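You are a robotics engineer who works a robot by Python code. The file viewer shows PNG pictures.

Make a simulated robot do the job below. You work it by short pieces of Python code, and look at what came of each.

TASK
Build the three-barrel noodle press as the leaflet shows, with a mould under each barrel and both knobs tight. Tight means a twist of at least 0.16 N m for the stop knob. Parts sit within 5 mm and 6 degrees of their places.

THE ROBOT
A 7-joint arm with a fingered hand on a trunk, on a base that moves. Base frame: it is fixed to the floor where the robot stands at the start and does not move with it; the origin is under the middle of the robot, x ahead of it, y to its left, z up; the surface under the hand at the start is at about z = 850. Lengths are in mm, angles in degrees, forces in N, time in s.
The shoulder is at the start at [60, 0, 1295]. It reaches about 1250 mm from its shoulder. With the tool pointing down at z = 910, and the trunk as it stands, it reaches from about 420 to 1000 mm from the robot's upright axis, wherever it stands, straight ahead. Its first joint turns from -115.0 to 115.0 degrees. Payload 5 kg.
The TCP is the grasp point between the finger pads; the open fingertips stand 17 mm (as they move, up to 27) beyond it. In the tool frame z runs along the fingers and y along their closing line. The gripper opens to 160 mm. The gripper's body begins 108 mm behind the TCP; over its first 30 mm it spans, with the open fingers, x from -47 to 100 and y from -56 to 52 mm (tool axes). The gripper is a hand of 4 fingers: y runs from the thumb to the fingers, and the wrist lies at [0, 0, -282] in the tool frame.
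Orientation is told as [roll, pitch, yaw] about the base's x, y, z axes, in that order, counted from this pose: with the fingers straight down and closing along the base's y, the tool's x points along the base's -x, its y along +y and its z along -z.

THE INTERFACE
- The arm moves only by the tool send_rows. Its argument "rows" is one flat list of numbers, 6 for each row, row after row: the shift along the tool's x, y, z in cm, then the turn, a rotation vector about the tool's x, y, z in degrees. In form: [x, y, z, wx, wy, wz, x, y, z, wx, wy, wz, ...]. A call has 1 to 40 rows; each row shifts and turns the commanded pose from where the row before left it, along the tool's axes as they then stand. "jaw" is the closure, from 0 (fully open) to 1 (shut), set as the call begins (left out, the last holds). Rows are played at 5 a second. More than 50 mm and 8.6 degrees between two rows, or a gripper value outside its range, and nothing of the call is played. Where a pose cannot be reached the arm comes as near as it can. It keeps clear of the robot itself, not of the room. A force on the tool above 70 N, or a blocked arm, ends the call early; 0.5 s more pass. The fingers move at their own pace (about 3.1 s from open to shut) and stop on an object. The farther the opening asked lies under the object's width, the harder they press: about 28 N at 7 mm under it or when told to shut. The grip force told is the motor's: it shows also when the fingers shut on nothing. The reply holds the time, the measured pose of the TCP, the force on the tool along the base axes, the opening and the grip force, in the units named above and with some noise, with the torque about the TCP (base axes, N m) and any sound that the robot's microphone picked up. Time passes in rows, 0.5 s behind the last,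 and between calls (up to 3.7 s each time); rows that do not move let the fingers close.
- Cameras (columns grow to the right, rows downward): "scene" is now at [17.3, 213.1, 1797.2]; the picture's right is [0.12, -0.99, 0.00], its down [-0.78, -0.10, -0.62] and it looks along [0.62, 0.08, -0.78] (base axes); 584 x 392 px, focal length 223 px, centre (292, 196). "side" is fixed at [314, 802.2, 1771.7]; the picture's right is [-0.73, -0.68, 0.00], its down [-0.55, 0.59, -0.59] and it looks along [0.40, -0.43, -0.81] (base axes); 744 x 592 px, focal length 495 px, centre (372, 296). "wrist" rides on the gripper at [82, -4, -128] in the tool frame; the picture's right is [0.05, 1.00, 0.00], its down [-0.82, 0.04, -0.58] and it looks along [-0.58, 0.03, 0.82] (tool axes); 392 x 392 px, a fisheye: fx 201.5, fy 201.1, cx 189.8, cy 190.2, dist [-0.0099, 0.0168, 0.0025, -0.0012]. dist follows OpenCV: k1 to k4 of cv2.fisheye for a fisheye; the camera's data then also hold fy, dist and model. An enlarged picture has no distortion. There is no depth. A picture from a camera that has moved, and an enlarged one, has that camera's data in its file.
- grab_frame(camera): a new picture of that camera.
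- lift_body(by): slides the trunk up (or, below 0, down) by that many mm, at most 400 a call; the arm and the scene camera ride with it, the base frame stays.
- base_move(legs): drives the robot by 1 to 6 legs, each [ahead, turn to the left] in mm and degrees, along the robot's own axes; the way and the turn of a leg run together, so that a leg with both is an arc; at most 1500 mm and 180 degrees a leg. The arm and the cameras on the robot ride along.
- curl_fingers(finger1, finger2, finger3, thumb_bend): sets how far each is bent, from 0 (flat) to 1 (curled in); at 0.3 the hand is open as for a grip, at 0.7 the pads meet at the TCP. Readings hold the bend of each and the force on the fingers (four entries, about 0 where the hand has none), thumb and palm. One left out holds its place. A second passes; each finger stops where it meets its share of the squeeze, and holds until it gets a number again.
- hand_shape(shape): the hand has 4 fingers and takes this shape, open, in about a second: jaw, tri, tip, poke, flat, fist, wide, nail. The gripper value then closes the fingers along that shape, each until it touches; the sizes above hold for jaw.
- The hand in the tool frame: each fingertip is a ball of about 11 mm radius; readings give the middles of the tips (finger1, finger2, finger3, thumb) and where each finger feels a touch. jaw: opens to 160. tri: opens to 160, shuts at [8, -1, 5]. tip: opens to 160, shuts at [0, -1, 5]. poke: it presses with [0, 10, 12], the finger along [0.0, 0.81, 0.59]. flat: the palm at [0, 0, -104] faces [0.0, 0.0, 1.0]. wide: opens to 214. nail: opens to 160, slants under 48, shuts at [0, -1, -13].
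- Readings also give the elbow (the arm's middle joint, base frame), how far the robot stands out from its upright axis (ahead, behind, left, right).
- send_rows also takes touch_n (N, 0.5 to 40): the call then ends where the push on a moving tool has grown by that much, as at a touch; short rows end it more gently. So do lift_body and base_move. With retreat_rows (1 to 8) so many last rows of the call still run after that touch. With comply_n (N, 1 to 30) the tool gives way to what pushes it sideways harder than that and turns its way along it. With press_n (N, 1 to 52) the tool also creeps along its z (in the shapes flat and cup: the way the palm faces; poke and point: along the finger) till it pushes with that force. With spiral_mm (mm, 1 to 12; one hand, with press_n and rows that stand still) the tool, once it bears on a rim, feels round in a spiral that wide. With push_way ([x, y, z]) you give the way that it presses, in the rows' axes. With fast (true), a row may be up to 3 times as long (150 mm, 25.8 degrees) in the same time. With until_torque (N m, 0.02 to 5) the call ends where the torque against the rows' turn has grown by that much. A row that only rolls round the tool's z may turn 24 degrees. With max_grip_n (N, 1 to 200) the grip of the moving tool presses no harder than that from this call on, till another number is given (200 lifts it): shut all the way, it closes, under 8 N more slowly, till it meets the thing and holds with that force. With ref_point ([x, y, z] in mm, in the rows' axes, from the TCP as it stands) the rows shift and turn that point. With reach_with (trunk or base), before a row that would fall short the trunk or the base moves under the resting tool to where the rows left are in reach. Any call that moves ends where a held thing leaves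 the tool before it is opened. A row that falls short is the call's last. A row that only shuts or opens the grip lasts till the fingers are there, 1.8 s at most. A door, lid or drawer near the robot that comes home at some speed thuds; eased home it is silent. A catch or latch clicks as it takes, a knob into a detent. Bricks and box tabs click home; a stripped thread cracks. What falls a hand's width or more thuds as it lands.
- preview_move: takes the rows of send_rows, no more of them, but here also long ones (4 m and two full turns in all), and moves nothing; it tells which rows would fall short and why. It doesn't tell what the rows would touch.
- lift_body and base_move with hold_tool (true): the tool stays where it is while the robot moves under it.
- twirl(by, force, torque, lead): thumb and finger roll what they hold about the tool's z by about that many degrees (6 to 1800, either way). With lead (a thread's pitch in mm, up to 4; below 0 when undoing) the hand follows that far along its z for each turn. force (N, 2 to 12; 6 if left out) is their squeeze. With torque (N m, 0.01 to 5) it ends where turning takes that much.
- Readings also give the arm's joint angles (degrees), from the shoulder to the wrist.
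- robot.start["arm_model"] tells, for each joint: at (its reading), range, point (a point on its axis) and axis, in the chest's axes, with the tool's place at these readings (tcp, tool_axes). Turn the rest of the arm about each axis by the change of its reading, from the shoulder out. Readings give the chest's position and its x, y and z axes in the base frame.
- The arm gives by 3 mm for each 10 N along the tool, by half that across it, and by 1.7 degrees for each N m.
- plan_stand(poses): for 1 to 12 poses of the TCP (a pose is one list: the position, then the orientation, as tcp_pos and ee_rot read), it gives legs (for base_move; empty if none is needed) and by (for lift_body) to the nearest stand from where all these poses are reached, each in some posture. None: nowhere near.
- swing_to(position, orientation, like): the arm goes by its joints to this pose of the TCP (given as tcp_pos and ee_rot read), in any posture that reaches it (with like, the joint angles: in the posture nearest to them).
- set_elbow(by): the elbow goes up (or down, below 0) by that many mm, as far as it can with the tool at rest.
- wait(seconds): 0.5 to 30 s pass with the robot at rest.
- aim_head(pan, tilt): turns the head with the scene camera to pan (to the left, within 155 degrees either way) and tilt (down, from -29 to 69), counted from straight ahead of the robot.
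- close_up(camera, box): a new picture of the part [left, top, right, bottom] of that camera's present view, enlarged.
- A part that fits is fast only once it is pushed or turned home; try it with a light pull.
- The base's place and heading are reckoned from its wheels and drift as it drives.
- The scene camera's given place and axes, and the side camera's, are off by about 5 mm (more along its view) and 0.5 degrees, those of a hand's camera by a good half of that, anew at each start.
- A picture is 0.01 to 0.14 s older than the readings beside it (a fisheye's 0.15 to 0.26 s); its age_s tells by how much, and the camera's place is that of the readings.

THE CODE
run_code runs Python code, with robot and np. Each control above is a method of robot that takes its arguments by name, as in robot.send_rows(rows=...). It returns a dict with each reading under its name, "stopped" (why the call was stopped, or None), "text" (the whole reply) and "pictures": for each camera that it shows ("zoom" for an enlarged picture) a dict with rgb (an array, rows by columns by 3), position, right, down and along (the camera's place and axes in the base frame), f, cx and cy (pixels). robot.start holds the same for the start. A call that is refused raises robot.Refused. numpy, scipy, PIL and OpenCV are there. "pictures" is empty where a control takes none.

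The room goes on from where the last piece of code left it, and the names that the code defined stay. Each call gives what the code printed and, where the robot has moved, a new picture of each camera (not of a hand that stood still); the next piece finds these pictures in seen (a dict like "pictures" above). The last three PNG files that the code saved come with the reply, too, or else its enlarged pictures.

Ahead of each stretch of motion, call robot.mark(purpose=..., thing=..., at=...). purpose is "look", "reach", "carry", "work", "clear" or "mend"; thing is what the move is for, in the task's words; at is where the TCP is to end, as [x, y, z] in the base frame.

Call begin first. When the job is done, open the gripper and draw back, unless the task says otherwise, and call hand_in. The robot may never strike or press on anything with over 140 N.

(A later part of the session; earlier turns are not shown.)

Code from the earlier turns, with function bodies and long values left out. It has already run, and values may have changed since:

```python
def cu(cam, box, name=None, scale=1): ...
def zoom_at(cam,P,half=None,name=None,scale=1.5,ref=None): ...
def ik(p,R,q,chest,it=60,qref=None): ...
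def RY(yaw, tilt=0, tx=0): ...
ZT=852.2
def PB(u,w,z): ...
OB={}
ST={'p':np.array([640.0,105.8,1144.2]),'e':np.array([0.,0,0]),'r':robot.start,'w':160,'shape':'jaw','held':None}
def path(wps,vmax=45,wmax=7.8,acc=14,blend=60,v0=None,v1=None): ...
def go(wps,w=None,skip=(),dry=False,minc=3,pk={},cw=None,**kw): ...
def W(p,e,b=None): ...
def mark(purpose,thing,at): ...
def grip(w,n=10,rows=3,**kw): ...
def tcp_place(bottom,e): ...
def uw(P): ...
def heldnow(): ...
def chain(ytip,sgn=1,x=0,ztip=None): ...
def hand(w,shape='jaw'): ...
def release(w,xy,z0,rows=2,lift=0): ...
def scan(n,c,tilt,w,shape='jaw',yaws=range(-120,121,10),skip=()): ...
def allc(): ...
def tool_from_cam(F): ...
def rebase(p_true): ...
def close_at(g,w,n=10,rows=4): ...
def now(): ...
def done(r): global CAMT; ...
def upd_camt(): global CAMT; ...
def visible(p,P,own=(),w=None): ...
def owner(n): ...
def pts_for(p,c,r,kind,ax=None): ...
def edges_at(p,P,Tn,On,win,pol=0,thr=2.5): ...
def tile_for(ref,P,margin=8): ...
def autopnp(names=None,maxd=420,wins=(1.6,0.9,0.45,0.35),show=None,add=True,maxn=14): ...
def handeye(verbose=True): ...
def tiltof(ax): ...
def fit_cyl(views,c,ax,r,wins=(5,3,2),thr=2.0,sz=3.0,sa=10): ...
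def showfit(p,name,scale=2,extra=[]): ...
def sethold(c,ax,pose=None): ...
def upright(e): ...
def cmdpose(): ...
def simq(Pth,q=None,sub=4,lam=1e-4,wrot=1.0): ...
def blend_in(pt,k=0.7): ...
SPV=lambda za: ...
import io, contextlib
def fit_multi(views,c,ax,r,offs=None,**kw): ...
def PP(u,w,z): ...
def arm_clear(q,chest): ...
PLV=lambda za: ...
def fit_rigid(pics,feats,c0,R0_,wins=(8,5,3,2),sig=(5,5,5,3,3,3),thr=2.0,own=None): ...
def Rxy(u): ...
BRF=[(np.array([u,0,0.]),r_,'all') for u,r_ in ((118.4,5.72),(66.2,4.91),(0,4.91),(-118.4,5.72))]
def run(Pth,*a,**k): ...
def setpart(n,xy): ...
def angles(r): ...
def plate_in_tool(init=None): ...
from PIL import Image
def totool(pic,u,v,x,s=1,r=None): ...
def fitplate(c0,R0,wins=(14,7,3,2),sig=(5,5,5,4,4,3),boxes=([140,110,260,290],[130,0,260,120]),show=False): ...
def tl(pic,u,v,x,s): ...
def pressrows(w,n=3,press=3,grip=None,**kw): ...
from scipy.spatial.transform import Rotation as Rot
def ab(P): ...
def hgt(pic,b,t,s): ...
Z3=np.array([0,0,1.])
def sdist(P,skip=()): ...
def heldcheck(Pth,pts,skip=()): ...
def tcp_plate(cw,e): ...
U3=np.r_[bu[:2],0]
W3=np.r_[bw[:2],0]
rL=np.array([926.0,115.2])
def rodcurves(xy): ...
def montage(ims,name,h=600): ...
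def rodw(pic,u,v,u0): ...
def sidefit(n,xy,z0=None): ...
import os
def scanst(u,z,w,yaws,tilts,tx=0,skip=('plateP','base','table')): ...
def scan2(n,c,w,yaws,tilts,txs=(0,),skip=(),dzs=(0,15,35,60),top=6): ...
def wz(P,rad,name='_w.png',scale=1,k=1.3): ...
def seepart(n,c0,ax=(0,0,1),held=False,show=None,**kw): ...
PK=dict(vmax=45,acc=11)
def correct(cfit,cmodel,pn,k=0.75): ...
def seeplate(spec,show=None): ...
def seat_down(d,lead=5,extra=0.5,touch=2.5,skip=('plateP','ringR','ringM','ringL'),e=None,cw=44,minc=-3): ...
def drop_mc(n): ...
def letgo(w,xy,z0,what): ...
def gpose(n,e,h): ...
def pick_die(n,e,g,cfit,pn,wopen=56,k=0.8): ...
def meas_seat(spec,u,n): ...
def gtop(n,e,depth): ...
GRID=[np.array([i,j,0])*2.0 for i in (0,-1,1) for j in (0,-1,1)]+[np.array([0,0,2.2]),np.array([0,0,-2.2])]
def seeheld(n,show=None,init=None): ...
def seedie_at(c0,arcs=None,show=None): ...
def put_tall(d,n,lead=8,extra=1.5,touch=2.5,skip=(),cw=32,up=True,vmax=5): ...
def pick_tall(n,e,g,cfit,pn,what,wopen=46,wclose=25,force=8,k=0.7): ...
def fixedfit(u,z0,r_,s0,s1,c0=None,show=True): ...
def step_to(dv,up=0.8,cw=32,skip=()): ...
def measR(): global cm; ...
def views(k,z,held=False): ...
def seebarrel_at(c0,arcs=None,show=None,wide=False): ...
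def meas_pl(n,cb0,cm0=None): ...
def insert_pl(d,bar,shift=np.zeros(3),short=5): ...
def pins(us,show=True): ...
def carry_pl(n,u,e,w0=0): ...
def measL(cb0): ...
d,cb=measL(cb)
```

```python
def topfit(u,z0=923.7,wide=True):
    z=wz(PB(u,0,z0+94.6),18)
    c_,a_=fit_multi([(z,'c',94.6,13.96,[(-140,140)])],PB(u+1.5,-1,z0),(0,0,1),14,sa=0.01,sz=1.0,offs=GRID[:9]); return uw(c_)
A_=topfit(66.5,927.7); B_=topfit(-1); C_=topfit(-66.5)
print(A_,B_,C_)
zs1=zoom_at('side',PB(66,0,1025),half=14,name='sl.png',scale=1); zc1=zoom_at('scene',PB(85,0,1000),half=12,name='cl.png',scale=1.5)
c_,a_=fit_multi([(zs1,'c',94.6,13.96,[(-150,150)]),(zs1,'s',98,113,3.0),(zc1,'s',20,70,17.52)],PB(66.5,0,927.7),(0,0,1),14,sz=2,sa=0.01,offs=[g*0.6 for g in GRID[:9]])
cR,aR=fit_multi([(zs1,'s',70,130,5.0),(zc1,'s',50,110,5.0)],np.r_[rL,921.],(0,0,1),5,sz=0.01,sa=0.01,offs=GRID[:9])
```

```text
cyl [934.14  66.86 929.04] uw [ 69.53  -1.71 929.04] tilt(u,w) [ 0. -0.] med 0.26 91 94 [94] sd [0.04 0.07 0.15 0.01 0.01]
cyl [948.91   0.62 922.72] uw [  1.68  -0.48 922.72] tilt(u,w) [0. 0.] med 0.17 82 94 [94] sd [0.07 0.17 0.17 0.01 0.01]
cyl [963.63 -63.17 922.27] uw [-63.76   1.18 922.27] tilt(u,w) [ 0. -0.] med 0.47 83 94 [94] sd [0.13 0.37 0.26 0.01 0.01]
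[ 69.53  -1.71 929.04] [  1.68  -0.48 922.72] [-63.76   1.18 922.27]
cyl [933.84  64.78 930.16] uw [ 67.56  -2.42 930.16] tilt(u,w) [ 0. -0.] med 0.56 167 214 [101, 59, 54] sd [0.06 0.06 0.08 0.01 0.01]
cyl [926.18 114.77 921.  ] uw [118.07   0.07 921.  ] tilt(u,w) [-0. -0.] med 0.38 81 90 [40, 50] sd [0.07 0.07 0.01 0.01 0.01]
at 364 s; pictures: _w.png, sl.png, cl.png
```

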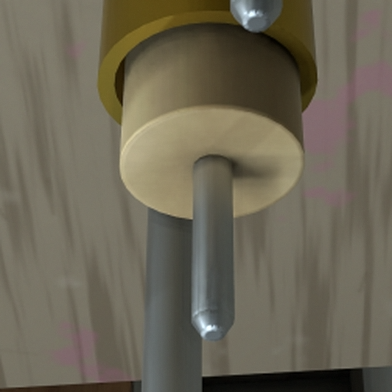

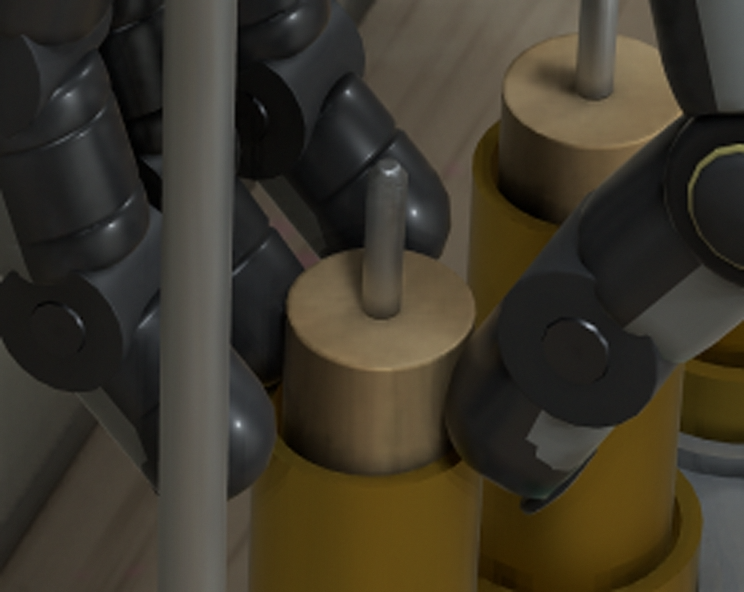

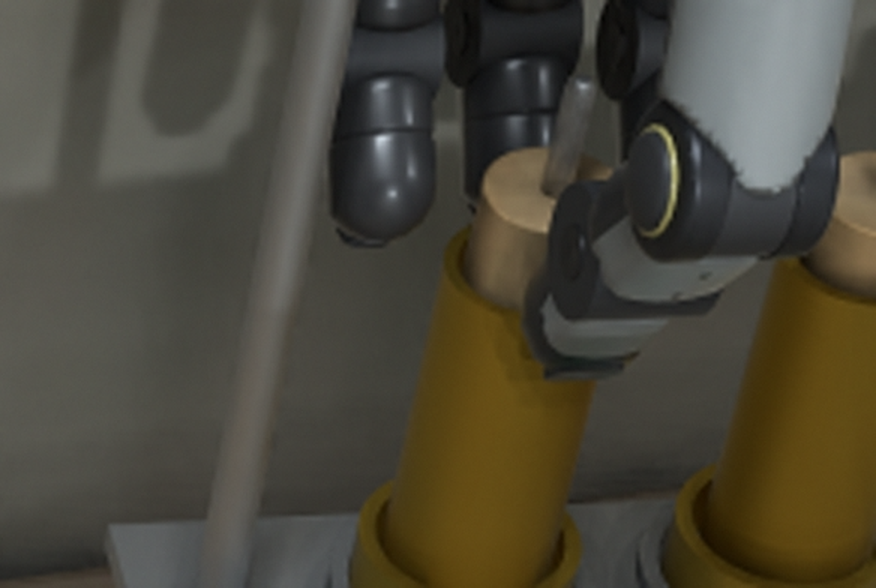

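```python
r=run([np.r_[ST['p']-U3*1.3+W3*1.6,ST['e']]],quiet=True)
r=letgo(46,PB(66.8,0,0)[:2],923.7,'plunger')
A_=topfit(66.5); B_=topfit(-1); C_=topfit(-66.5)
print(A_,B_,C_)
zs1=zoom_at('side',PB(66,0,1025),half=14,name='sl.png',scale=1); zc1=zoom_at('scene',PB(85,0,1000),half=12,name='cl.png',scale=1.5)
c_,a_=fit_multi([(zs1,'c',94.6,13.96,[(-150,150)]),(zs1,'s',98,113,3.0),(zc1,'c',94.6,13.96,[(-150,0)])],PB(66.5,0,923.9),(0,0,1),14,sz=0.3,sa=0.01,offs=[g*0.6 for g in GRID[:9]])
print(BRF); print(OB['beam']); print(OB['beamh'])
zb=zoom_at('side',np.array([496.3,477.9,868]),half=95,name='bar.png',scale=1.5)
```

```text
opened 45.6 [0.1, 0.1, 0.0, 0.1, 0.0, 0.0]
cyl [933.22  66.29 924.43] uw [ 69.16  -2.72 924.43] tilt(u,w) [ 0. -0.] med 0.45 91 94 [94] sd [0.04 0.08 0.16 0.01 0.01]
cyl [947.68  -1.83 922.55] uw [ -0.47  -2.18 922.55] tilt(u,w) [ 0. -0.] med 0.28 91 94 [94] sd [0.07 0.17 0.18 0.01 0.01]
cyl [962.5  -64.43 923.21] uw [-64.77  -0.17 923.21] tilt(u,w) [ 0. -0.] med 0.4 84 94 [94] sd [0.11 0.33 0.23 0.01 0.01]
[ 69.16  -2.72 924.43] [ -0.47  -2.18 922.55] [-64.77  -0.17 923.21]
cyl [935.45  64.06 924.22] uw [ 66.53  -0.98 924.22] tilt(u,w) [0. 0.] med 0.51 179 212 [101, 60, 51] sd [0.09 0.11 0.11 0.01 0.01]
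[(array([118.4,   0. ,   0. ]), 5.72, 'all'), (array([66.2,  0. ,  0. ]), 4.91, 'all'), (array([0., 0., 0.]), 4.91, 'all'), (array([-118.4,    0. ,    0. ]), 5.72, 'all')]
('b', array([496.31, 477.89, 860.3 ]), array([[-0.25, -0.97, -0.  ],
       [ 0.97, -0.25,  0.  ],
       [-0.  ,  0.  ,  1.  ]]), array([135. ,  22. ,   8.1]))
('b', array([496.31, 477.89, 860.3 ]), array([[-0.25, -0.97, -0.  ],
       [ 0.97, -0.25,  0.  ],
       [-0.  ,  0.  ,  1.  ]]), array([175. ,  12. ,   8.1]))
at 366 s; pictures: scene, wrist, side, sl.png, cl.png, bar.png
```

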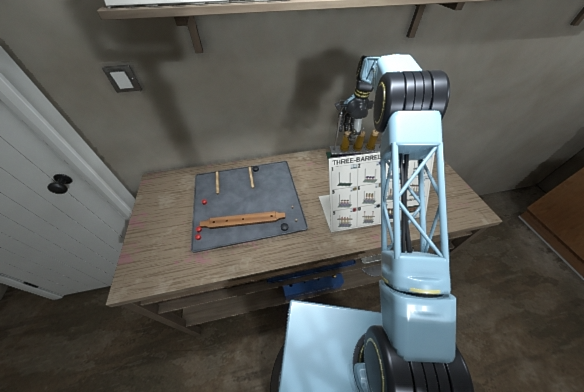

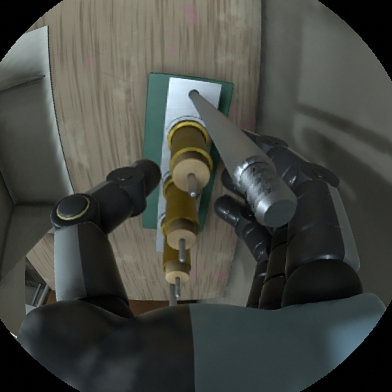

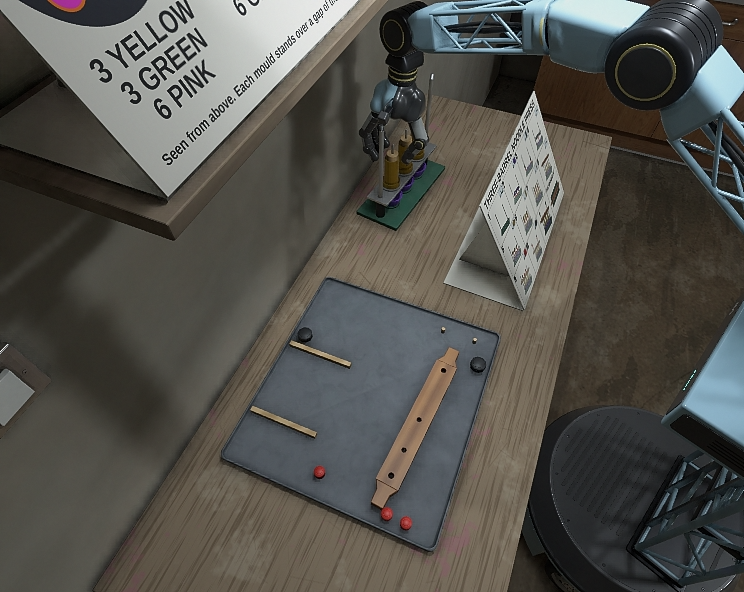

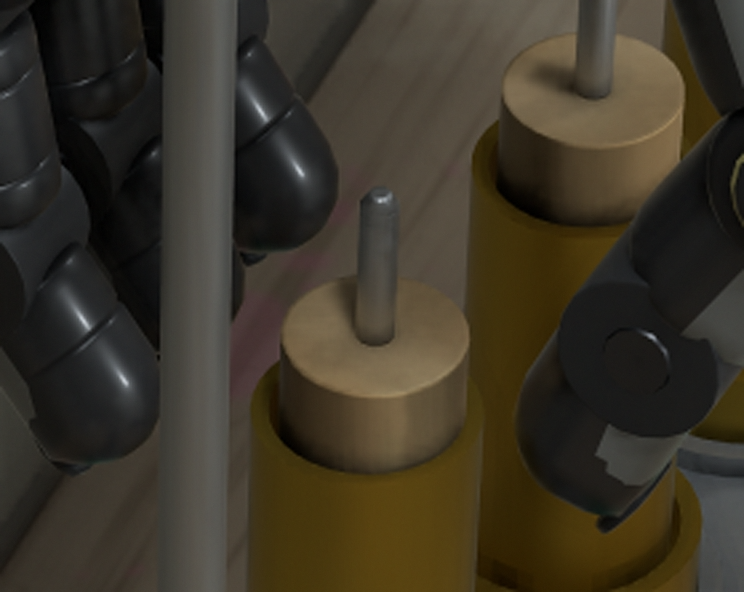

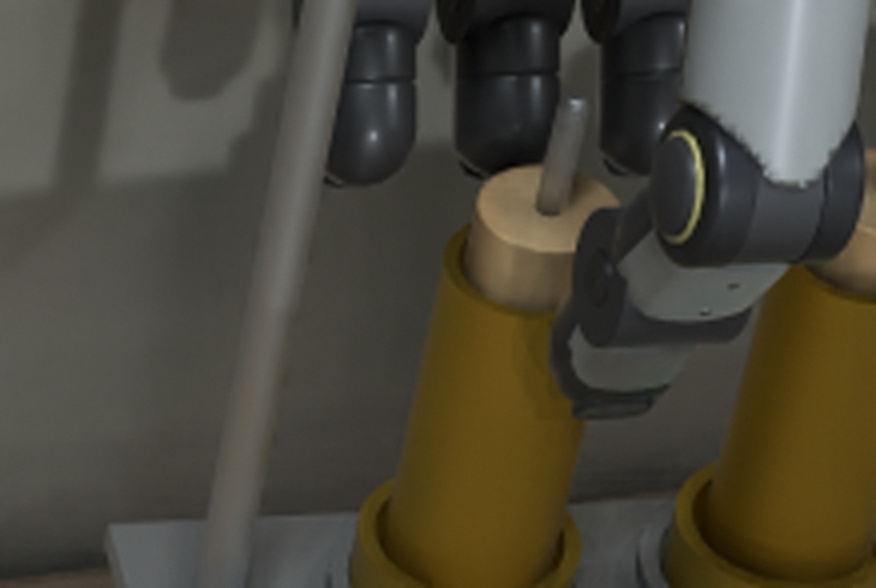

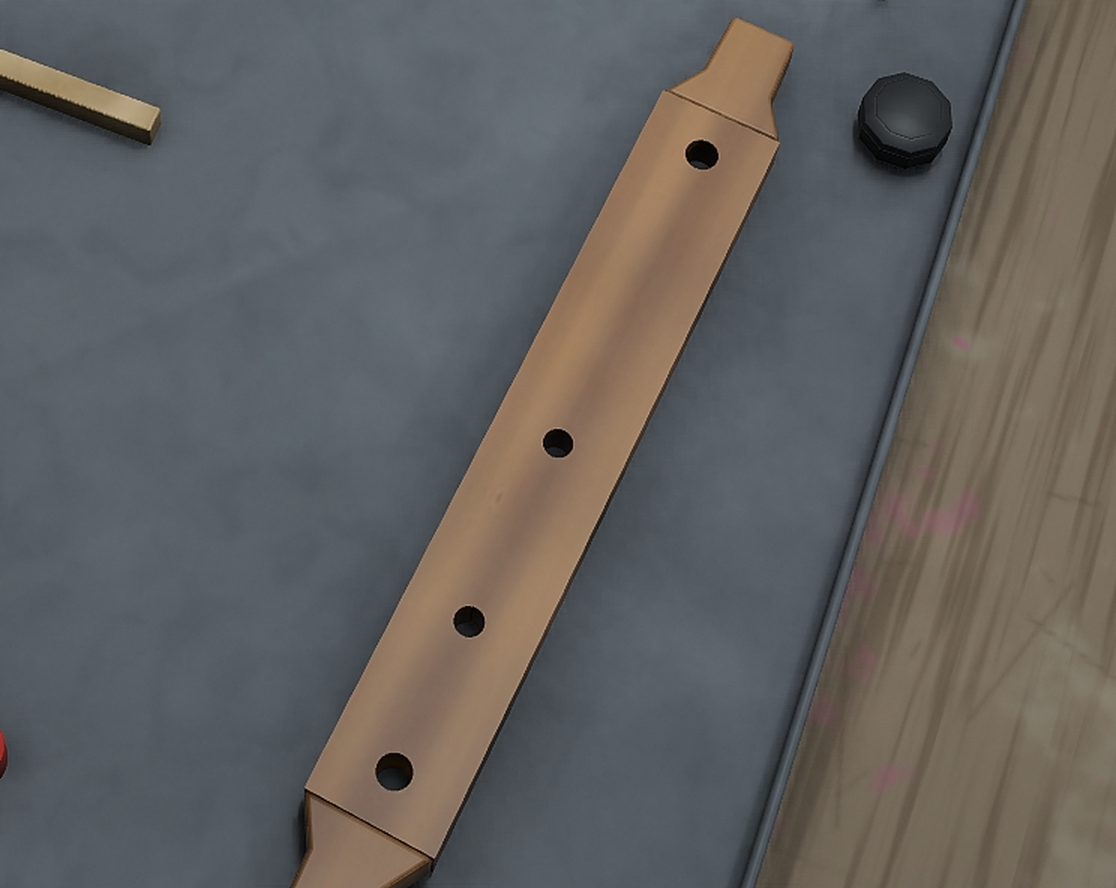

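```python
cBar=np.array([496.31,477.89,868.3]); RB=Rot.from_euler('z',104.7,degrees=True).as_matrix()
eG=np.array([104.7-180,0,-0.7]); gG=np.r_[cBar[:2],ZT+20.2]+RB@np.array([3.,0,0])
p1=ST['p'].copy()
wps=[W(p1+Z3*58-U3*8,ST['e'],16),W(PB(44,-108,1085),(-75,-2,-2),42),W(PB(290,-135,1060),eG,80),W(gG+Z3*100+W3*25-U3*15,eG,55),W(gG+Z3*32,eG)]
mark('reach','wooden bar',gG+Z3*32)
r=go(wps,w=58,skip=('plC',),pk=PK,still=2,minc=3)
def fitbar(c0,R0,show=False,sig=(5,5,5,3,3,3),wins=(10,6,3,2)):
    pics=[]
    for i,ft in enumerate(BRF):
        pics.append((wz(c0+R0@ft[0],14),[i]))
    best=None
    for d in [np.zeros(3)]+[s*np.eye(3)[i]*2.0 for i in range(3) for s in (1,-1)]:
        b=io.StringIO()
        with contextlib.redirect_stdout(b):
            try: res=fit_rigid(pics,BRF,c0+d,R0,wins=wins,sig=sig)
            except Exception as ex: continue
        t=b.getvalue(); n=int(t.split('med ')[1].split()[1])
        if best is None or n>best[0]: best=(n,res,t,ST['fitpts'])
    print(best[2],end=''); ST['fitpts']=best[3]; c,R=best[1]
    pn,Rn=now(); ST['br']=((c-pn)@Rn,Rn.T@R); print('   in tool',np.round(ST['br'][0],2),'rot',np.round(np.degrees([ST['br'][1][1,0],ST['br'][1][2,0],ST['br'][1][2,1]]),2))
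    if show:
        ims=[]
        for z,_ in pics: showfit(z,'_t.png',scale=1); ims.append(Image.open('_t.png').copy())
        os.remove('_t.png'); montage(ims,'fb.png',392)
    return c,R,pn,Rn
if r: c,R,pn,Rn=fitbar(cBar,RB,True,sig=(5,5,5,.3,.3,2))
```

```text
rows 22 hand [(11.7, 'rodL', 0, [38.0, 14.0, -120.0]), (15.1, 'barA', 0, [0.0, 39.0, 6.0]), (22.5, 'plCpin', 2, [0.0, 39.0, 6.0]), (23.1, 'beam', 21, [-36.0, 38.0, 18.0])] arm (70.1, 'shelf', 8) q_end [-51.  36.  -4. 106.   3.  38.  30.] j7 -18 30 ikerr 0.0001
t 371.2 stop: None | tcp [494.81 479.16 901.91] dp [-0.74 -1.63 -2.49] drot [ 0.18 -0.35  0.13] | F [-0.3, -0.4, -1.0] T [-0.01, -0.01, 0.01] | w 57.2 grip 0.1
   tips [[29.6, 41.0, 6.1], [0.2, 40.1, 6.2], [-28.9, 38.4, 5.1], [-0.5, -41.2, 4.1]] ff [0.0, 0.0, 0.1, 0.1, 0.0, 0.0] q [-51.5, 35.5, -4.8, 106.7, 3.6, 36.9, 29.8] chest [-0.2, 0.3, 1141.5] armclear (271.7, 'shelf', 6)
   > mean force: [0.02, -0.06, -0.09]
   > joints allow a turn about the tool's z of: [190.0, -250.0]
rigid [496.01 477.85 867.56] adj [-0.3  -0.04 -0.74  0.01 -0.02  0.22] yaw 104.92 pitch,roll [ 0.01 -0.02] med 0.27 352 360 sd [0.01 0.01 0.03 0.07 0.24 0.01]
   in tool [-2.22 -0.74 35.41] rot [ 0.06  0.04 -1.03]
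at 371 s; pictures: scene, wrist, side, _w.png, fb.png
```

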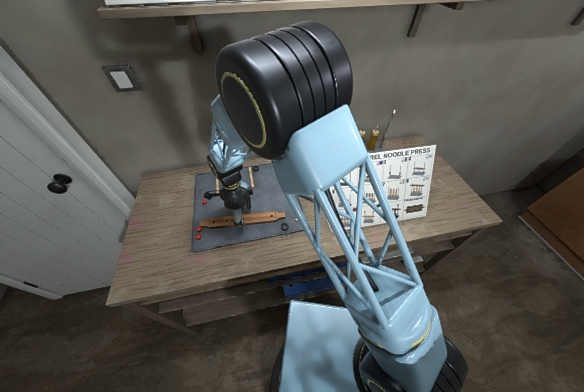

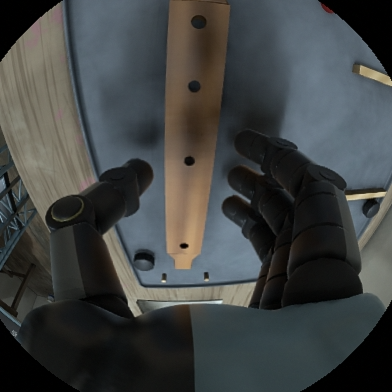

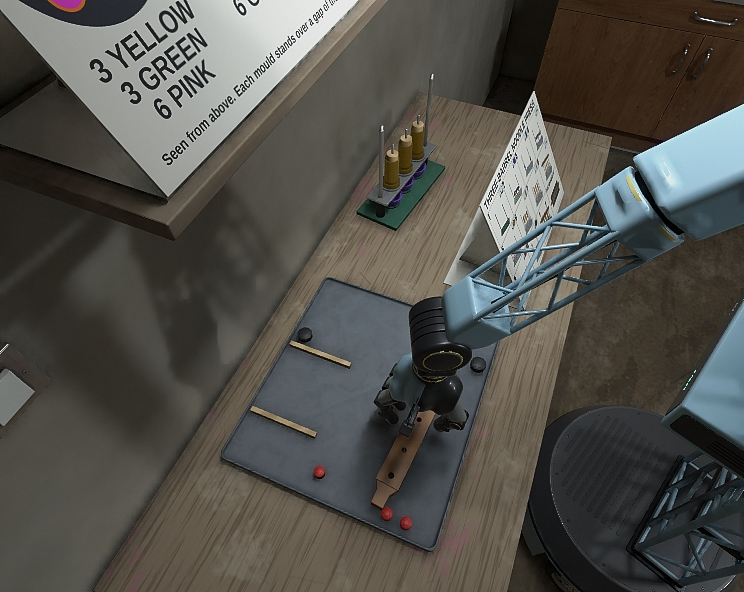

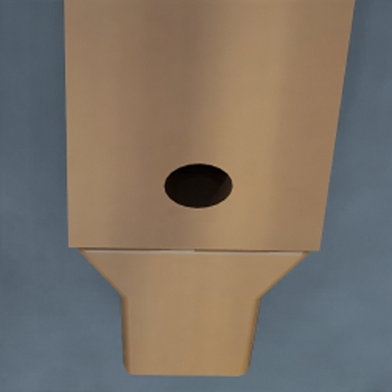

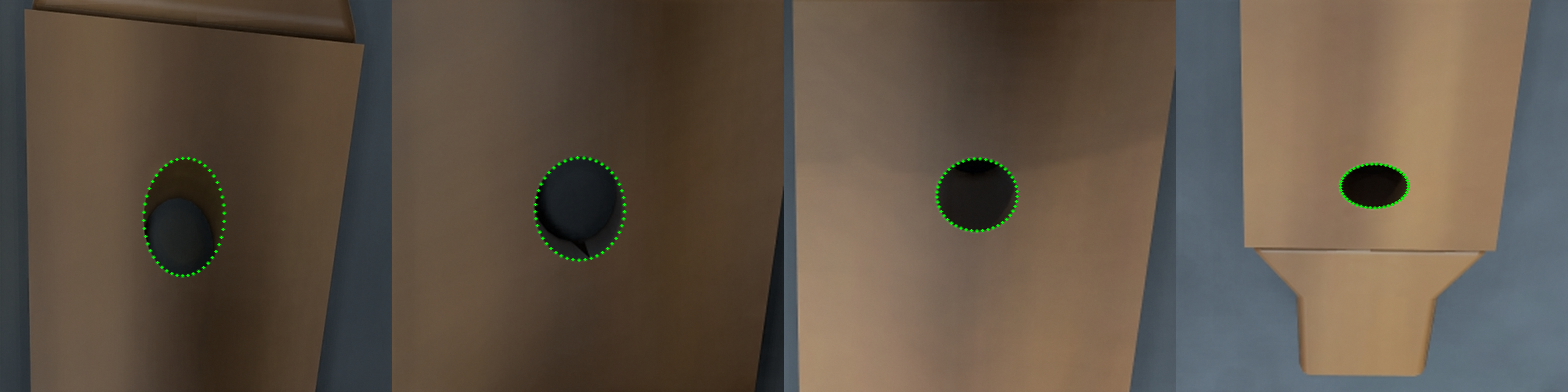

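```python
z1=cu('scene',[385,168,435,202],'l1.png',2)
z2=cu('scene',[372,195,427,232],'l2.png',2)
z3=cu('side',[480,150,570,300],'l3.png',2)
```

```text
at 371 s; pictures: l1.png, l2.png, l3.png
```

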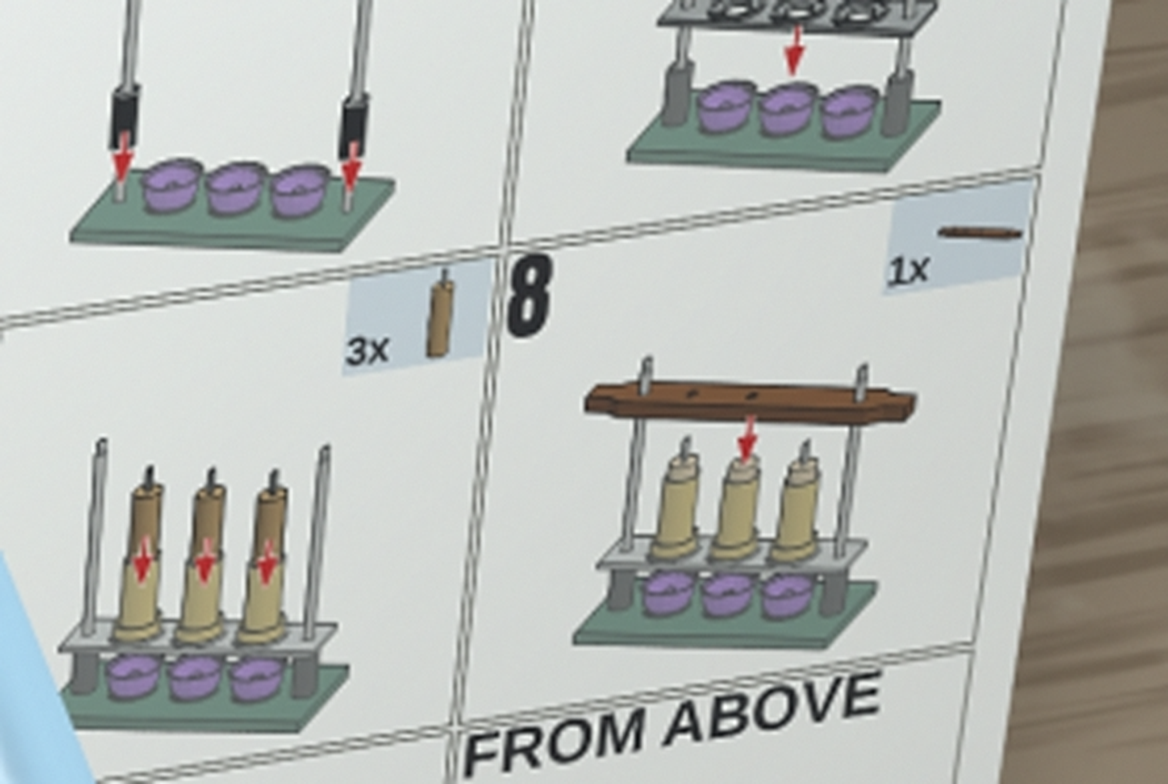

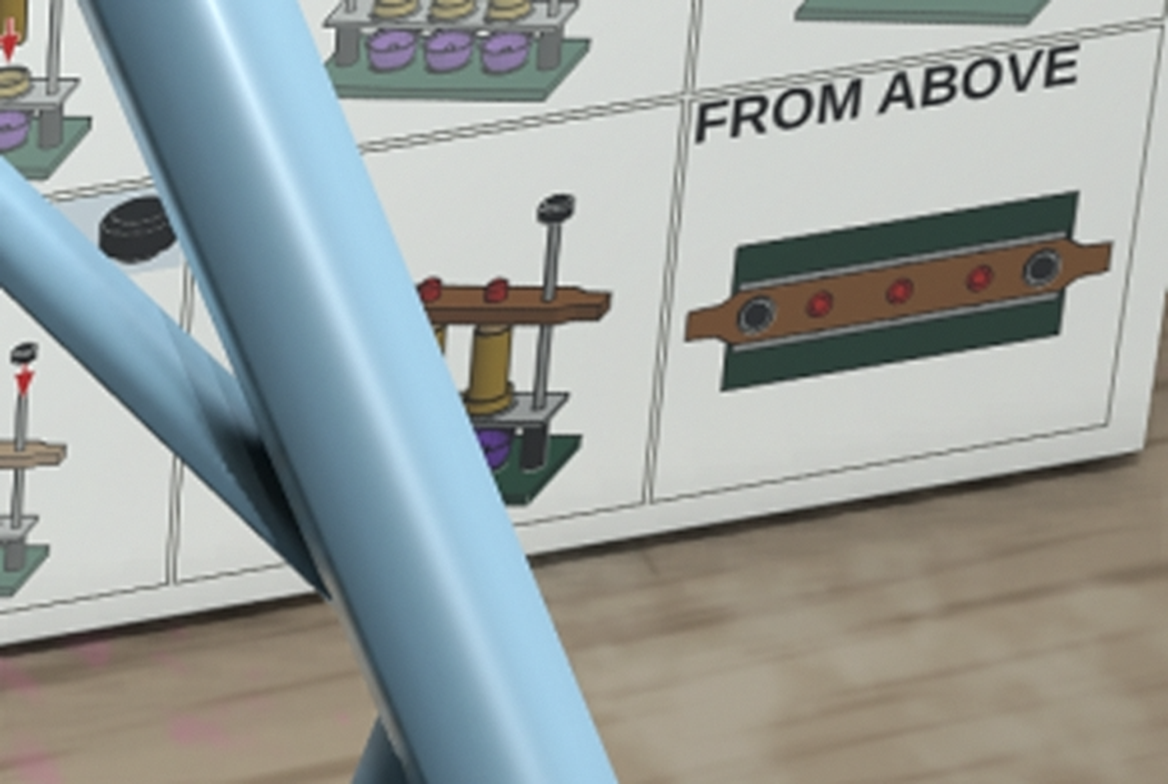

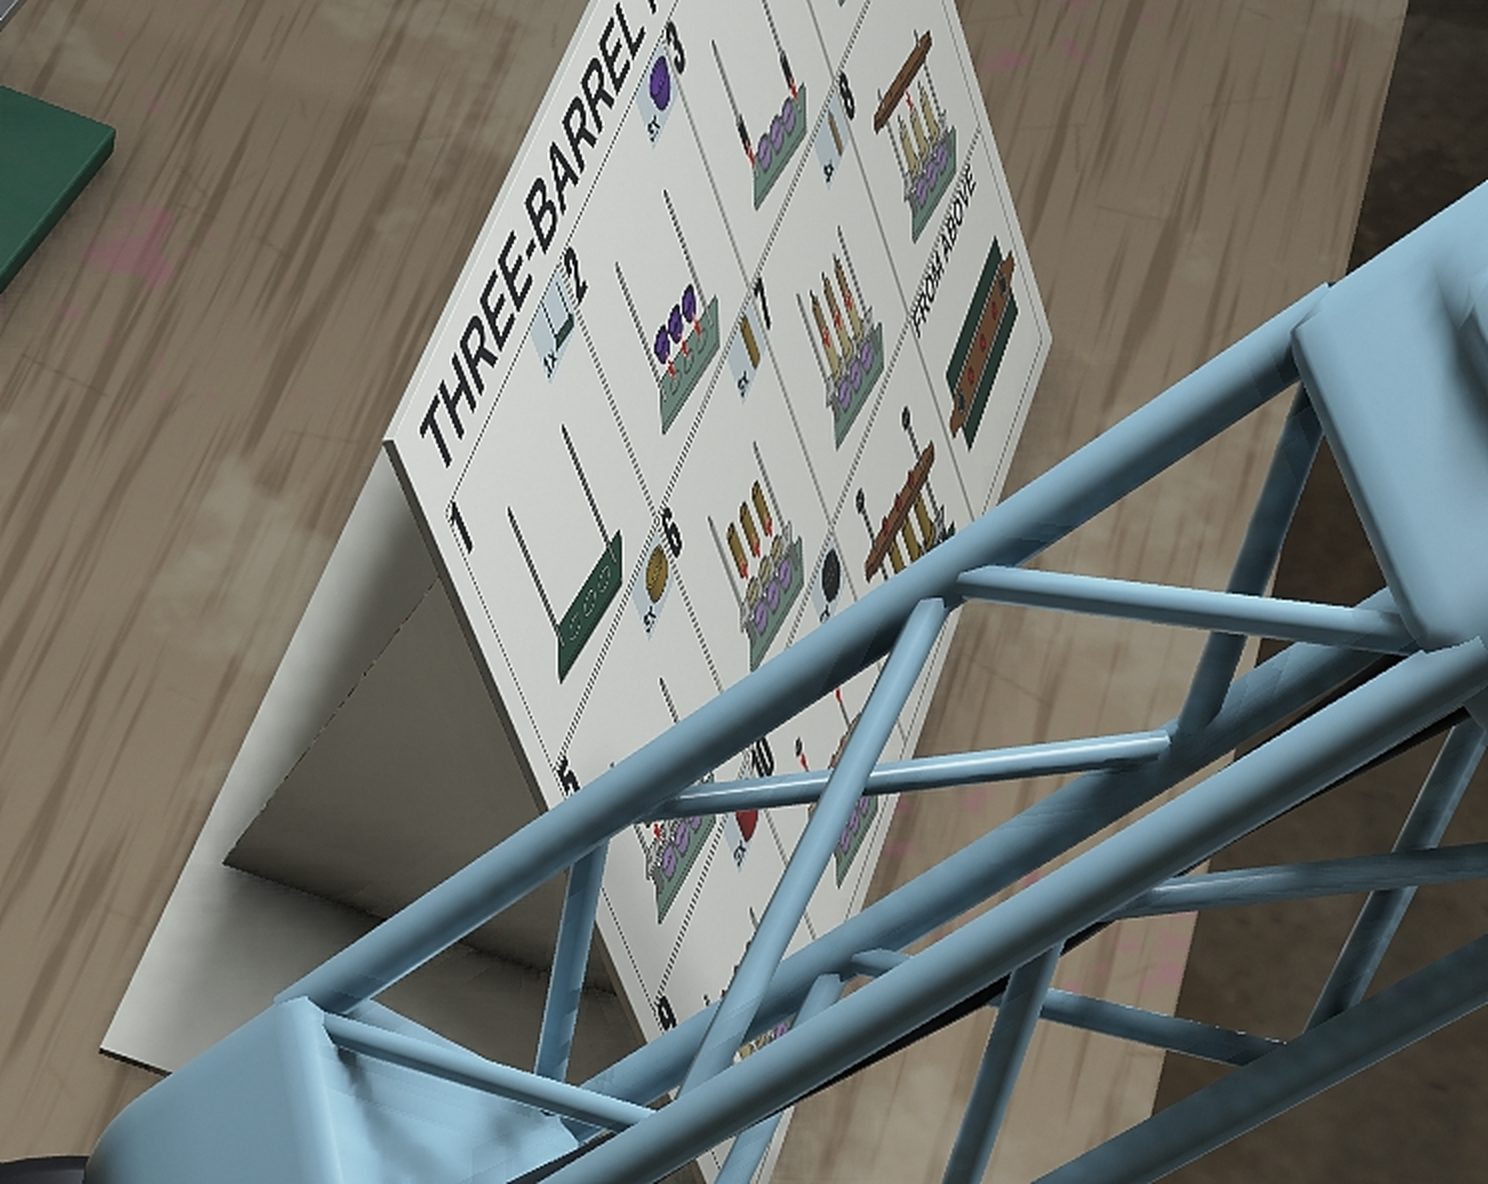

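```python
correct(c,cBar,pn,0.75)
mark('reach','wooden bar',gG)
r=go([W(gG,eG)],w=54,skip=('beam','beamh'),minc=-1,pk=dict(vmax=14,acc=5),still=1)
c,R,pn,Rn=fitbar(c,R,sig=(5,5,5,.3,.3,2))
pt=correct(c,cBar,pn,1.0); d=gG-pt
if max(r['finger forces'])>1: d[2]=0
if np.abs(d).max()<3.5:
    r=run([np.r_[ST['p']+d*0.8,eG]]*4,w=30,max_grip_n=18)
    if r['grasp_force']>8:
        mark('carry','wooden bar',ST['p']+Z3*25)
        r=go([W(ST['p']+Z3*25+W3*2,eG)],skip=('beam','beamh','table'),cw=44,pk=dict(vmax=10,acc=3),still=2)
        pn,Rn=now(); c,R,pn,Rn=fitbar(pn+Rn@ST['br'][0],Rn@ST['br'][1],True)
```

```text
true-cmd [ 0.28 -0.76 -0.68]
rows 5 hand [(1.1, 'table', 4, [6.0, 36.0, 18.0])] arm (271.3, 'shelf', 5) q_end [-51.  39.  -4. 106.   4.  35.  30.] j7 30 30 ikerr 0.0
t 372.4 stop: None | tcp [495.04 477.89 873.31] dp [-0.51 -2.9   0.91] drot [ 0.2  -0.04  0.13] | F [-0.1, -1.3, 7.3] T [-0.12, 0.31, 0.08] | w 53.9 grip 0.1
   tips [[30.1, 37.5, 5.9], [-0.1, 37.9, 6.4], [-29.8, 37.5, 7.4], [-0.1, -39.1, 3.6]] ff [0.0, 0.0, 0.1, 0.0, 7.4, 0.0] q [-51.0, 38.3, -4.3, 106.7, 3.8, 34.4, 29.5] chest [-0.5, -0.2, 1141.7] armclear (277.6, 'shelf', 4)
   > touch: [-, -, -, [0.9, -44.1, 18.5]]
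   > joints allow a turn about the tool's z of: [190.0, -250.0]
rigid [497.14 477.49 868.58] adj [ 1.13 -0.36  1.02  0.13  0.03 -0.09] yaw 104.83 pitch,roll [ 0.14 -0.02] med 0.29 356 360 sd [0.01 0.01 0.02 0.06 0.22 0.01]
   in tool [-2.65 -0.5   4.62] rot [ 0.07  0.01 -0.93]
true-cmd [ 0.49 -0.25  0.53]
t 374.0 stop: None | tcp [492.54 479.3  871.32] dp [-3.11 -1.44 -1.62] drot [0.05 0.13 0.23] | F [-2.0, -1.2, 4.7] T [-0.08, 0.28, 0.04] | w 41.5 grip 18.0
   tips [[29.5, 28.7, 6.5], [-0.2, 29.2, 5.6], [-29.9, 28.0, 6.1], [0.0, -34.8, 2.8]] ff [4.2, 4.8, 4.6, 0.0, 20.2, 0.0] q [-51.0, 38.3, -4.1, 106.7, 3.9, 34.6, 29.5] chest [-0.5, -0.0, 1141.5] armclear (278.0, 'shelf', 4)
   > mean force: [-2.18, -0.82, 5.14]
   > touch: [[30.4, 20.4, 5.9], [-0.3, 19.7, 5.7], [-30.0, 19.4, 6.1], [0.0, -28.0, 8.0]]
   > joints allow a turn about the tool's z of: [190.0, -250.0]
rows 6 hand [(41.3, 'rim1', 0, [0.0, -47.0, -18.0])] arm (270.6, 'shelf', 5) q_end [-51.  37.  -4. 106.   4.  37.  30.] j7 30 30 ikerr 0.0
t 375.7 stop: None | tcp [495.7  479.17 896.31] dp [-1.91 -1.98 -1.62] drot [ 0.18 -0.35  0.13] | F [0.1, 0.4, -0.9] T [0.0, -0.01, -0.01] | w 41.2 grip 18.1
   tips [[29.5, 28.7, 6.5], [-0.2, 29.2, 5.6], [-30.4, 29.1, 6.5], [-0.5, -33.2, 2.7]] ff [4.7, 5.2, 5.3, 0.0, 15.4, 0.0] q [-51.3, 36.2, -4.6, 106.6, 3.5, 36.3, 29.8] chest [-0.1, 0.3, 1141.5] armclear (272.7, 'shelf', 5)
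   > mean force: [0.03, 0.48, -1.14]
   > touch: [[30.5, 21.0, 5.6], [0.2, 21.0, 5.7], [-29.9, 20.2, 6.2], [0.1, -23.6, 3.4]]
   > joints allow a turn about the tool's z of: [190.0, -250.0]
rigid [497.24 476.69 891.67] adj [-0.76 -2.5   1.01 -0.12 -0.19 -0.43] yaw 104.33 pitch,roll [-0.05 -0.4 ] med 0.31 351 360 sd [0.01 0.01 0.02 0.09 0.34 0.01]
   in tool [-2.94 -1.34  3.59] rot [ 0.5   0.18 -0.77]
at 376 s; pictures: scene, wrist, side, _w.png, fb.png
```

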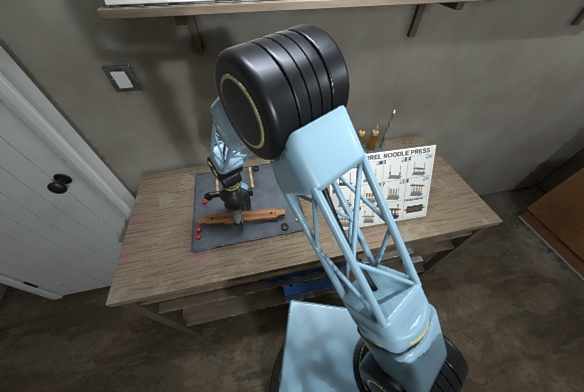

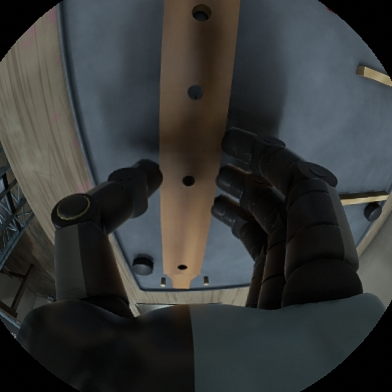

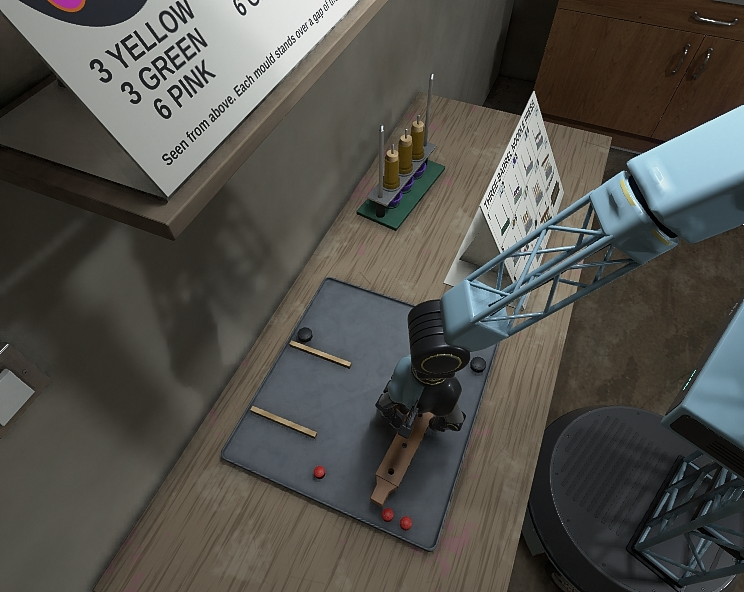

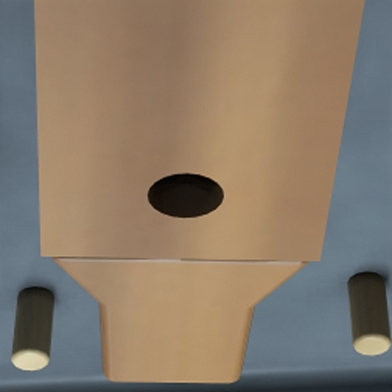

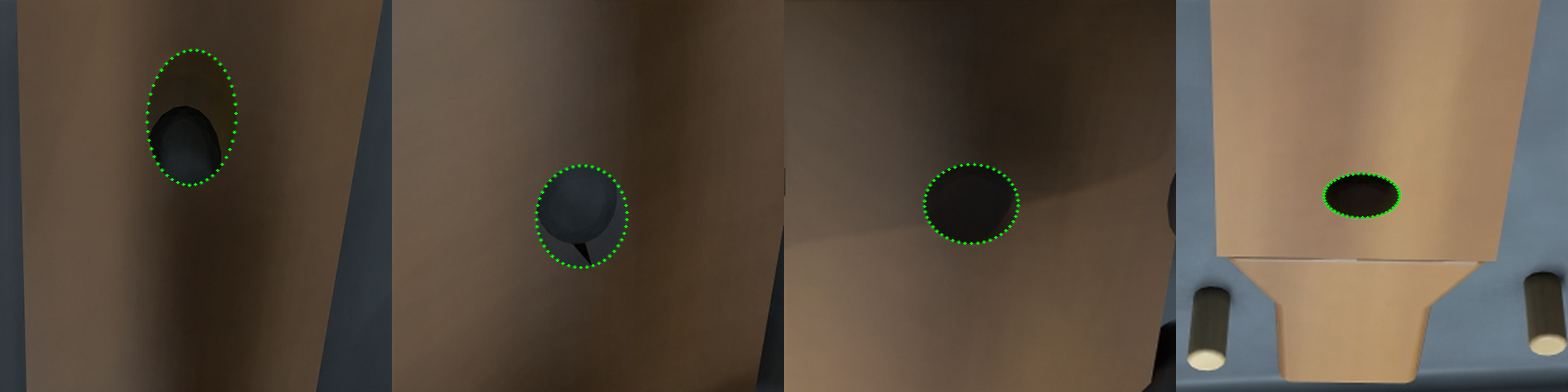

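```python
for k in ['beam','beamh']: OB.pop(k,None)
drop_mc('beam')
gx,gy,gz=np.meshgrid(np.linspace(-135,135,55),np.linspace(-22,22,5),[-16,0]); g1=np.c_[gx.ravel(),gy.ravel(),gz.ravel()]
gx,gy,gz=np.meshgrid(np.r_[np.linspace(-175,-135,9),np.linspace(135,175,9)],np.linspace(-14,14,3),[-16,0]); g2=np.c_[gx.ravel(),gy.ravel(),gz.ravel()]
BRP=np.r_[g1,g2]@ST['br'][1].T+ST['br'][0]
eP=np.array([-78.5+0.45,0,-0.5])
hov=PB(0,0,1128+16+7.5)-RY(*eP)@ST['br'][0]; print(hov)
p0=ST['p'].copy()
wps=[W(p0+Z3*110+W3*25,ST['e'],60),W(PB(400,-190,1135),(-76,0,-0.5),120),W(hov+U3*25-W3*62+Z3*1,eP,40),W(hov,eP)]
pk=dict(vmax=40,acc=9)
Pth=path(wps,**pk); heldcheck(Pth,BRP)
_=go(wps,w=None,cw=44,pk=pk,dry=True)
```

```text
[ 950.4     2.22 1155.1 ]
held [((7.1, 24), 'rodL'), ((7.9, 23), 'rodR'), ((13.4, 0), 'capB'), ((27.8, 0), 'table'), ((27.9, 0), 'rim2')]
rows 25 hand [(24.4, 'shelf', 21, [0.0, 0.0, -282.0]), (28.3, 'table', 0, [6.0, 31.0, 18.0])] arm (10.9, 'shelf', 9) q_end [ -4.  54. -11.  38.   9.  88. -15.] j7 -15 30 ikerr 0.0
at 376 s; pictures: scene, wrist, side
```

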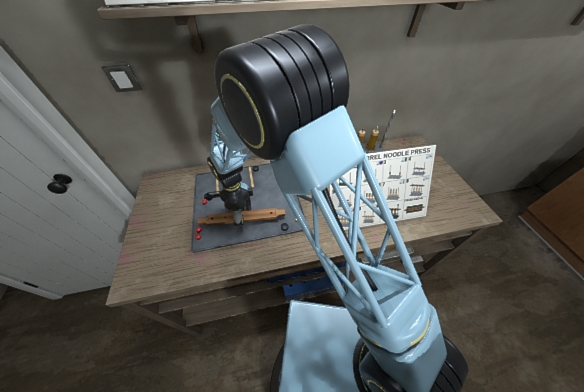

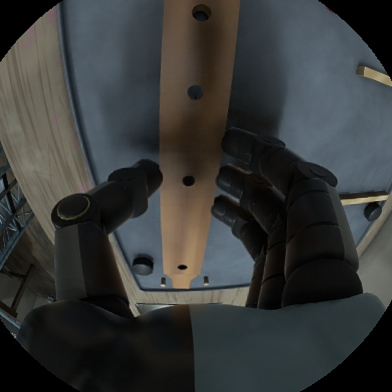

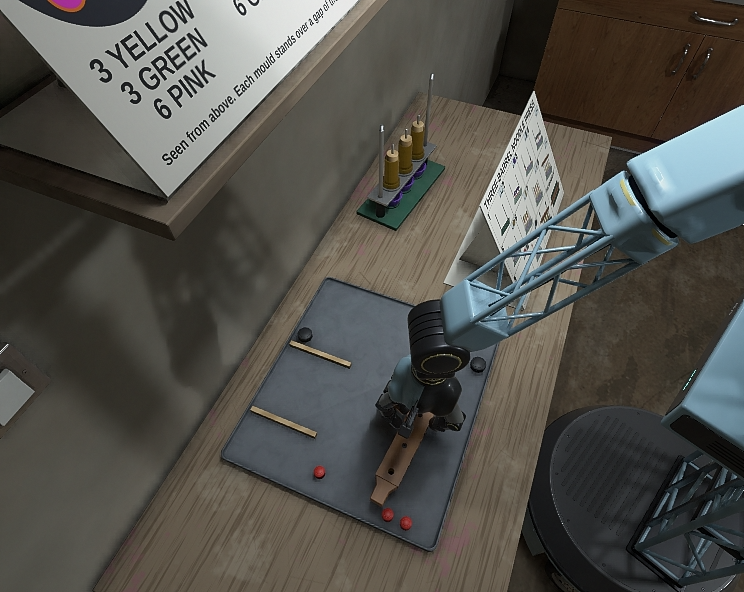

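```python
wps=[W(p0+Z3*110+W3*25,ST['e'],60),W(PB(400,-170,1115),(-76,0,-0.5),120),W(hov+U3*40-W3*60-Z3*14,eP,30),W(hov+U3*6-W3*32+Z3*0.5,eP,16),W(hov,eP)]
Pth=path(wps,**pk); heldcheck(Pth,BRP)
_=go(wps,w=None,cw=44,pk=pk,dry=True)
q=np.array(ST['r']['joint angles'],float); ch=ST['r']['chest position']
s=''
for a in Pth:
    q,e_=ik(a[:3],RY(*a[3:]),q,ch); s+=f"{np.round(uw(a[:3])).astype(int).tolist()}:{arm_clear(q,ch)[0]:.0f} "
print(s)
```

```text
held [((6.1, 21), 'rodL'), ((6.8, 21), 'rodR'), ((13.5, 0), 'capB'), ((27.9, 0), 'table'), ((28.0, 0), 'rim2')]
rows 24 hand [(17.9, 'rodL', 18, [30.0, 41.0, -5.0]), (24.7, 'shelf', 21, [0.0, 0.0, -282.0]), (28.4, 'table', 0, [6.0, 31.0, 18.0])] arm (13.0, 'shelf', 9) q_end [ -3.  54. -10.  38.   8.  88. -15.] j7 -15 30 ikerr 0.0
[563, -345, 905]:268 [563, -341, 921]:261 [563, -336, 945]:247 [560, -326, 978]:225 [547, -309, 1010]:197 [524, -286, 1033]:172 [498, -261, 1051]:148 [471, -237, 1068]:125 [443, -214, 1083]:104 [412, -192, 1097]:85 [379, -173, 1108]:70 [344, -156, 1116]:58 [307, -142, 1121]:49 [269, -129, 1125]:44 [232, -117, 1127]:39 [194, -106, 1130]:35 [156, -94, 1133]:31 [118, -82, 1136]:28 [80, -70, 1138]:25 [43, -56, 1143]:22 [18, -38, 1152]:14 [7, -18, 1155]:13 [4, -4, 1155]:17 [3, 1, 1155]:18
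at 376 s; pictures: scene, wrist, side
```

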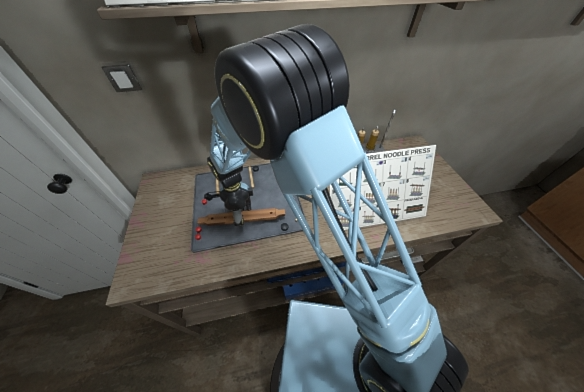

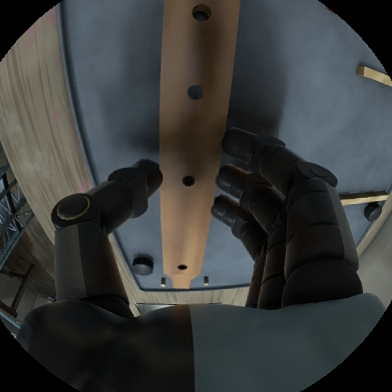

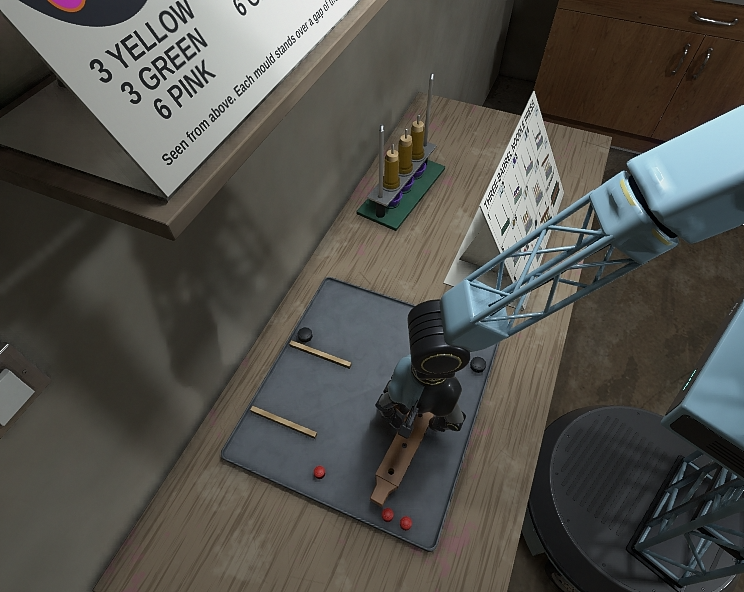

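```python
wps=[W(p0+Z3*110+W3*25,ST['e'],60),W(PB(400,-170,1115),(-76,0,-0.5),120),W(hov+U3*50-W3*58-Z3*14,eP,40),W(hov-W3*38-Z3*1.5,eP)]
Pth=path(wps,**pk); heldcheck(Pth,BRP)
mark('carry','wooden bar',hov)
r=go(wps,w=None,cw=44,pk=pk,still=2,minc=8)
pn,Rn=now(); c,R,pn,Rn=fitbar(pn+Rn@ST['br'][0],Rn@ST['br'][1])
pt,Rt=autopnp(['rodL','rodR'],add=False)
zs1=zoom_at('side',PB(118,-20,1135),half=22,name='sl.png',scale=1.2)
zc1=zoom_at('scene',PB(118,-20,1135),half=12,name='cl.png',scale=1.5)
```

```text
held [((12.3, 23), 'rodL'), ((12.9, 23), 'rodR'), ((13.4, 0), 'capB'), ((27.8, 0), 'table'), ((27.9, 0), 'rim2')]
rows 24 hand [(14.7, 'rodL', 19, [30.0, 41.0, -5.0]), (26.4, 'shelf', 23, [0.0, 0.0, -282.0]), (28.3, 'table', 0, [6.0, 31.0, 18.0])] arm (13.8, 'shelf', 9) q_end [ -4.  46. -11.  52.   8.  82. -16.] j7 -16 30 ikerr 0.0002
t 381.1 stop: None | tcp [ 911.71   -3.84 1152.42] dp [-1.45  1.55 -1.18] drot [-0.18 -0.23  0.18] | F [-0.6, 0.7, -1.7] T [0.0, -0.05, -0.01] | w 41.2 grip 17.7
   tips [[29.5, 28.7, 6.5], [-0.2, 29.2, 5.6], [-30.4, 29.1, 6.5], [-0.5, -33.2, 2.7]] ff [4.7, 5.2, 5.3, 0.0, 15.3, 0.0] q [-4.6, 46.0, -11.0, 52.5, 7.9, 81.3, -16.5] chest [-0.2, -0.0, 1141.5] armclear (12.7, 'shelf', 9)
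   > mean force: [0.11, -0.05, -1.6]
   > touch: [[30.7, 20.9, 6.6], [0.0, 20.9, 6.0], [-30.1, 19.6, 6.4], [0.3, -23.5, 4.2]]
   > joints allow a turn about the tool's z of: [200.0, -170.0]
rigid [ 911.33   -7.49 1149.67] adj [ 0.18  0.12 -0.04  0.02  0.1  -0.02] yaw 101.72 pitch,roll [-0.48  0.1 ] med 0.3 342 360 sd [0.01 0.01 0.02 0.07 0.35 0.01]
   in tool [-2.86 -1.14  3.63] rot [ 0.52  0.14 -0.86]
autopnp ['rodL.s2', 'rodR.top', 'rodR.st', 'rodR.s2', 'rodL.s', 'rodR.s'] 
  adj [ 0.64 -0.71 -0.28  0.07  0.05 -0.02] med 0.39 142 164 tool [ 912.29   -3.37 1153.03] vs cam [ 0.51  1.06 -0.28] vs cmd [-0.87  2.01 -0.57] e [-77.71   0.27  -0.78]
at 381 s; pictures: scene, wrist, side, _w.png, sl.png, cl.png
```

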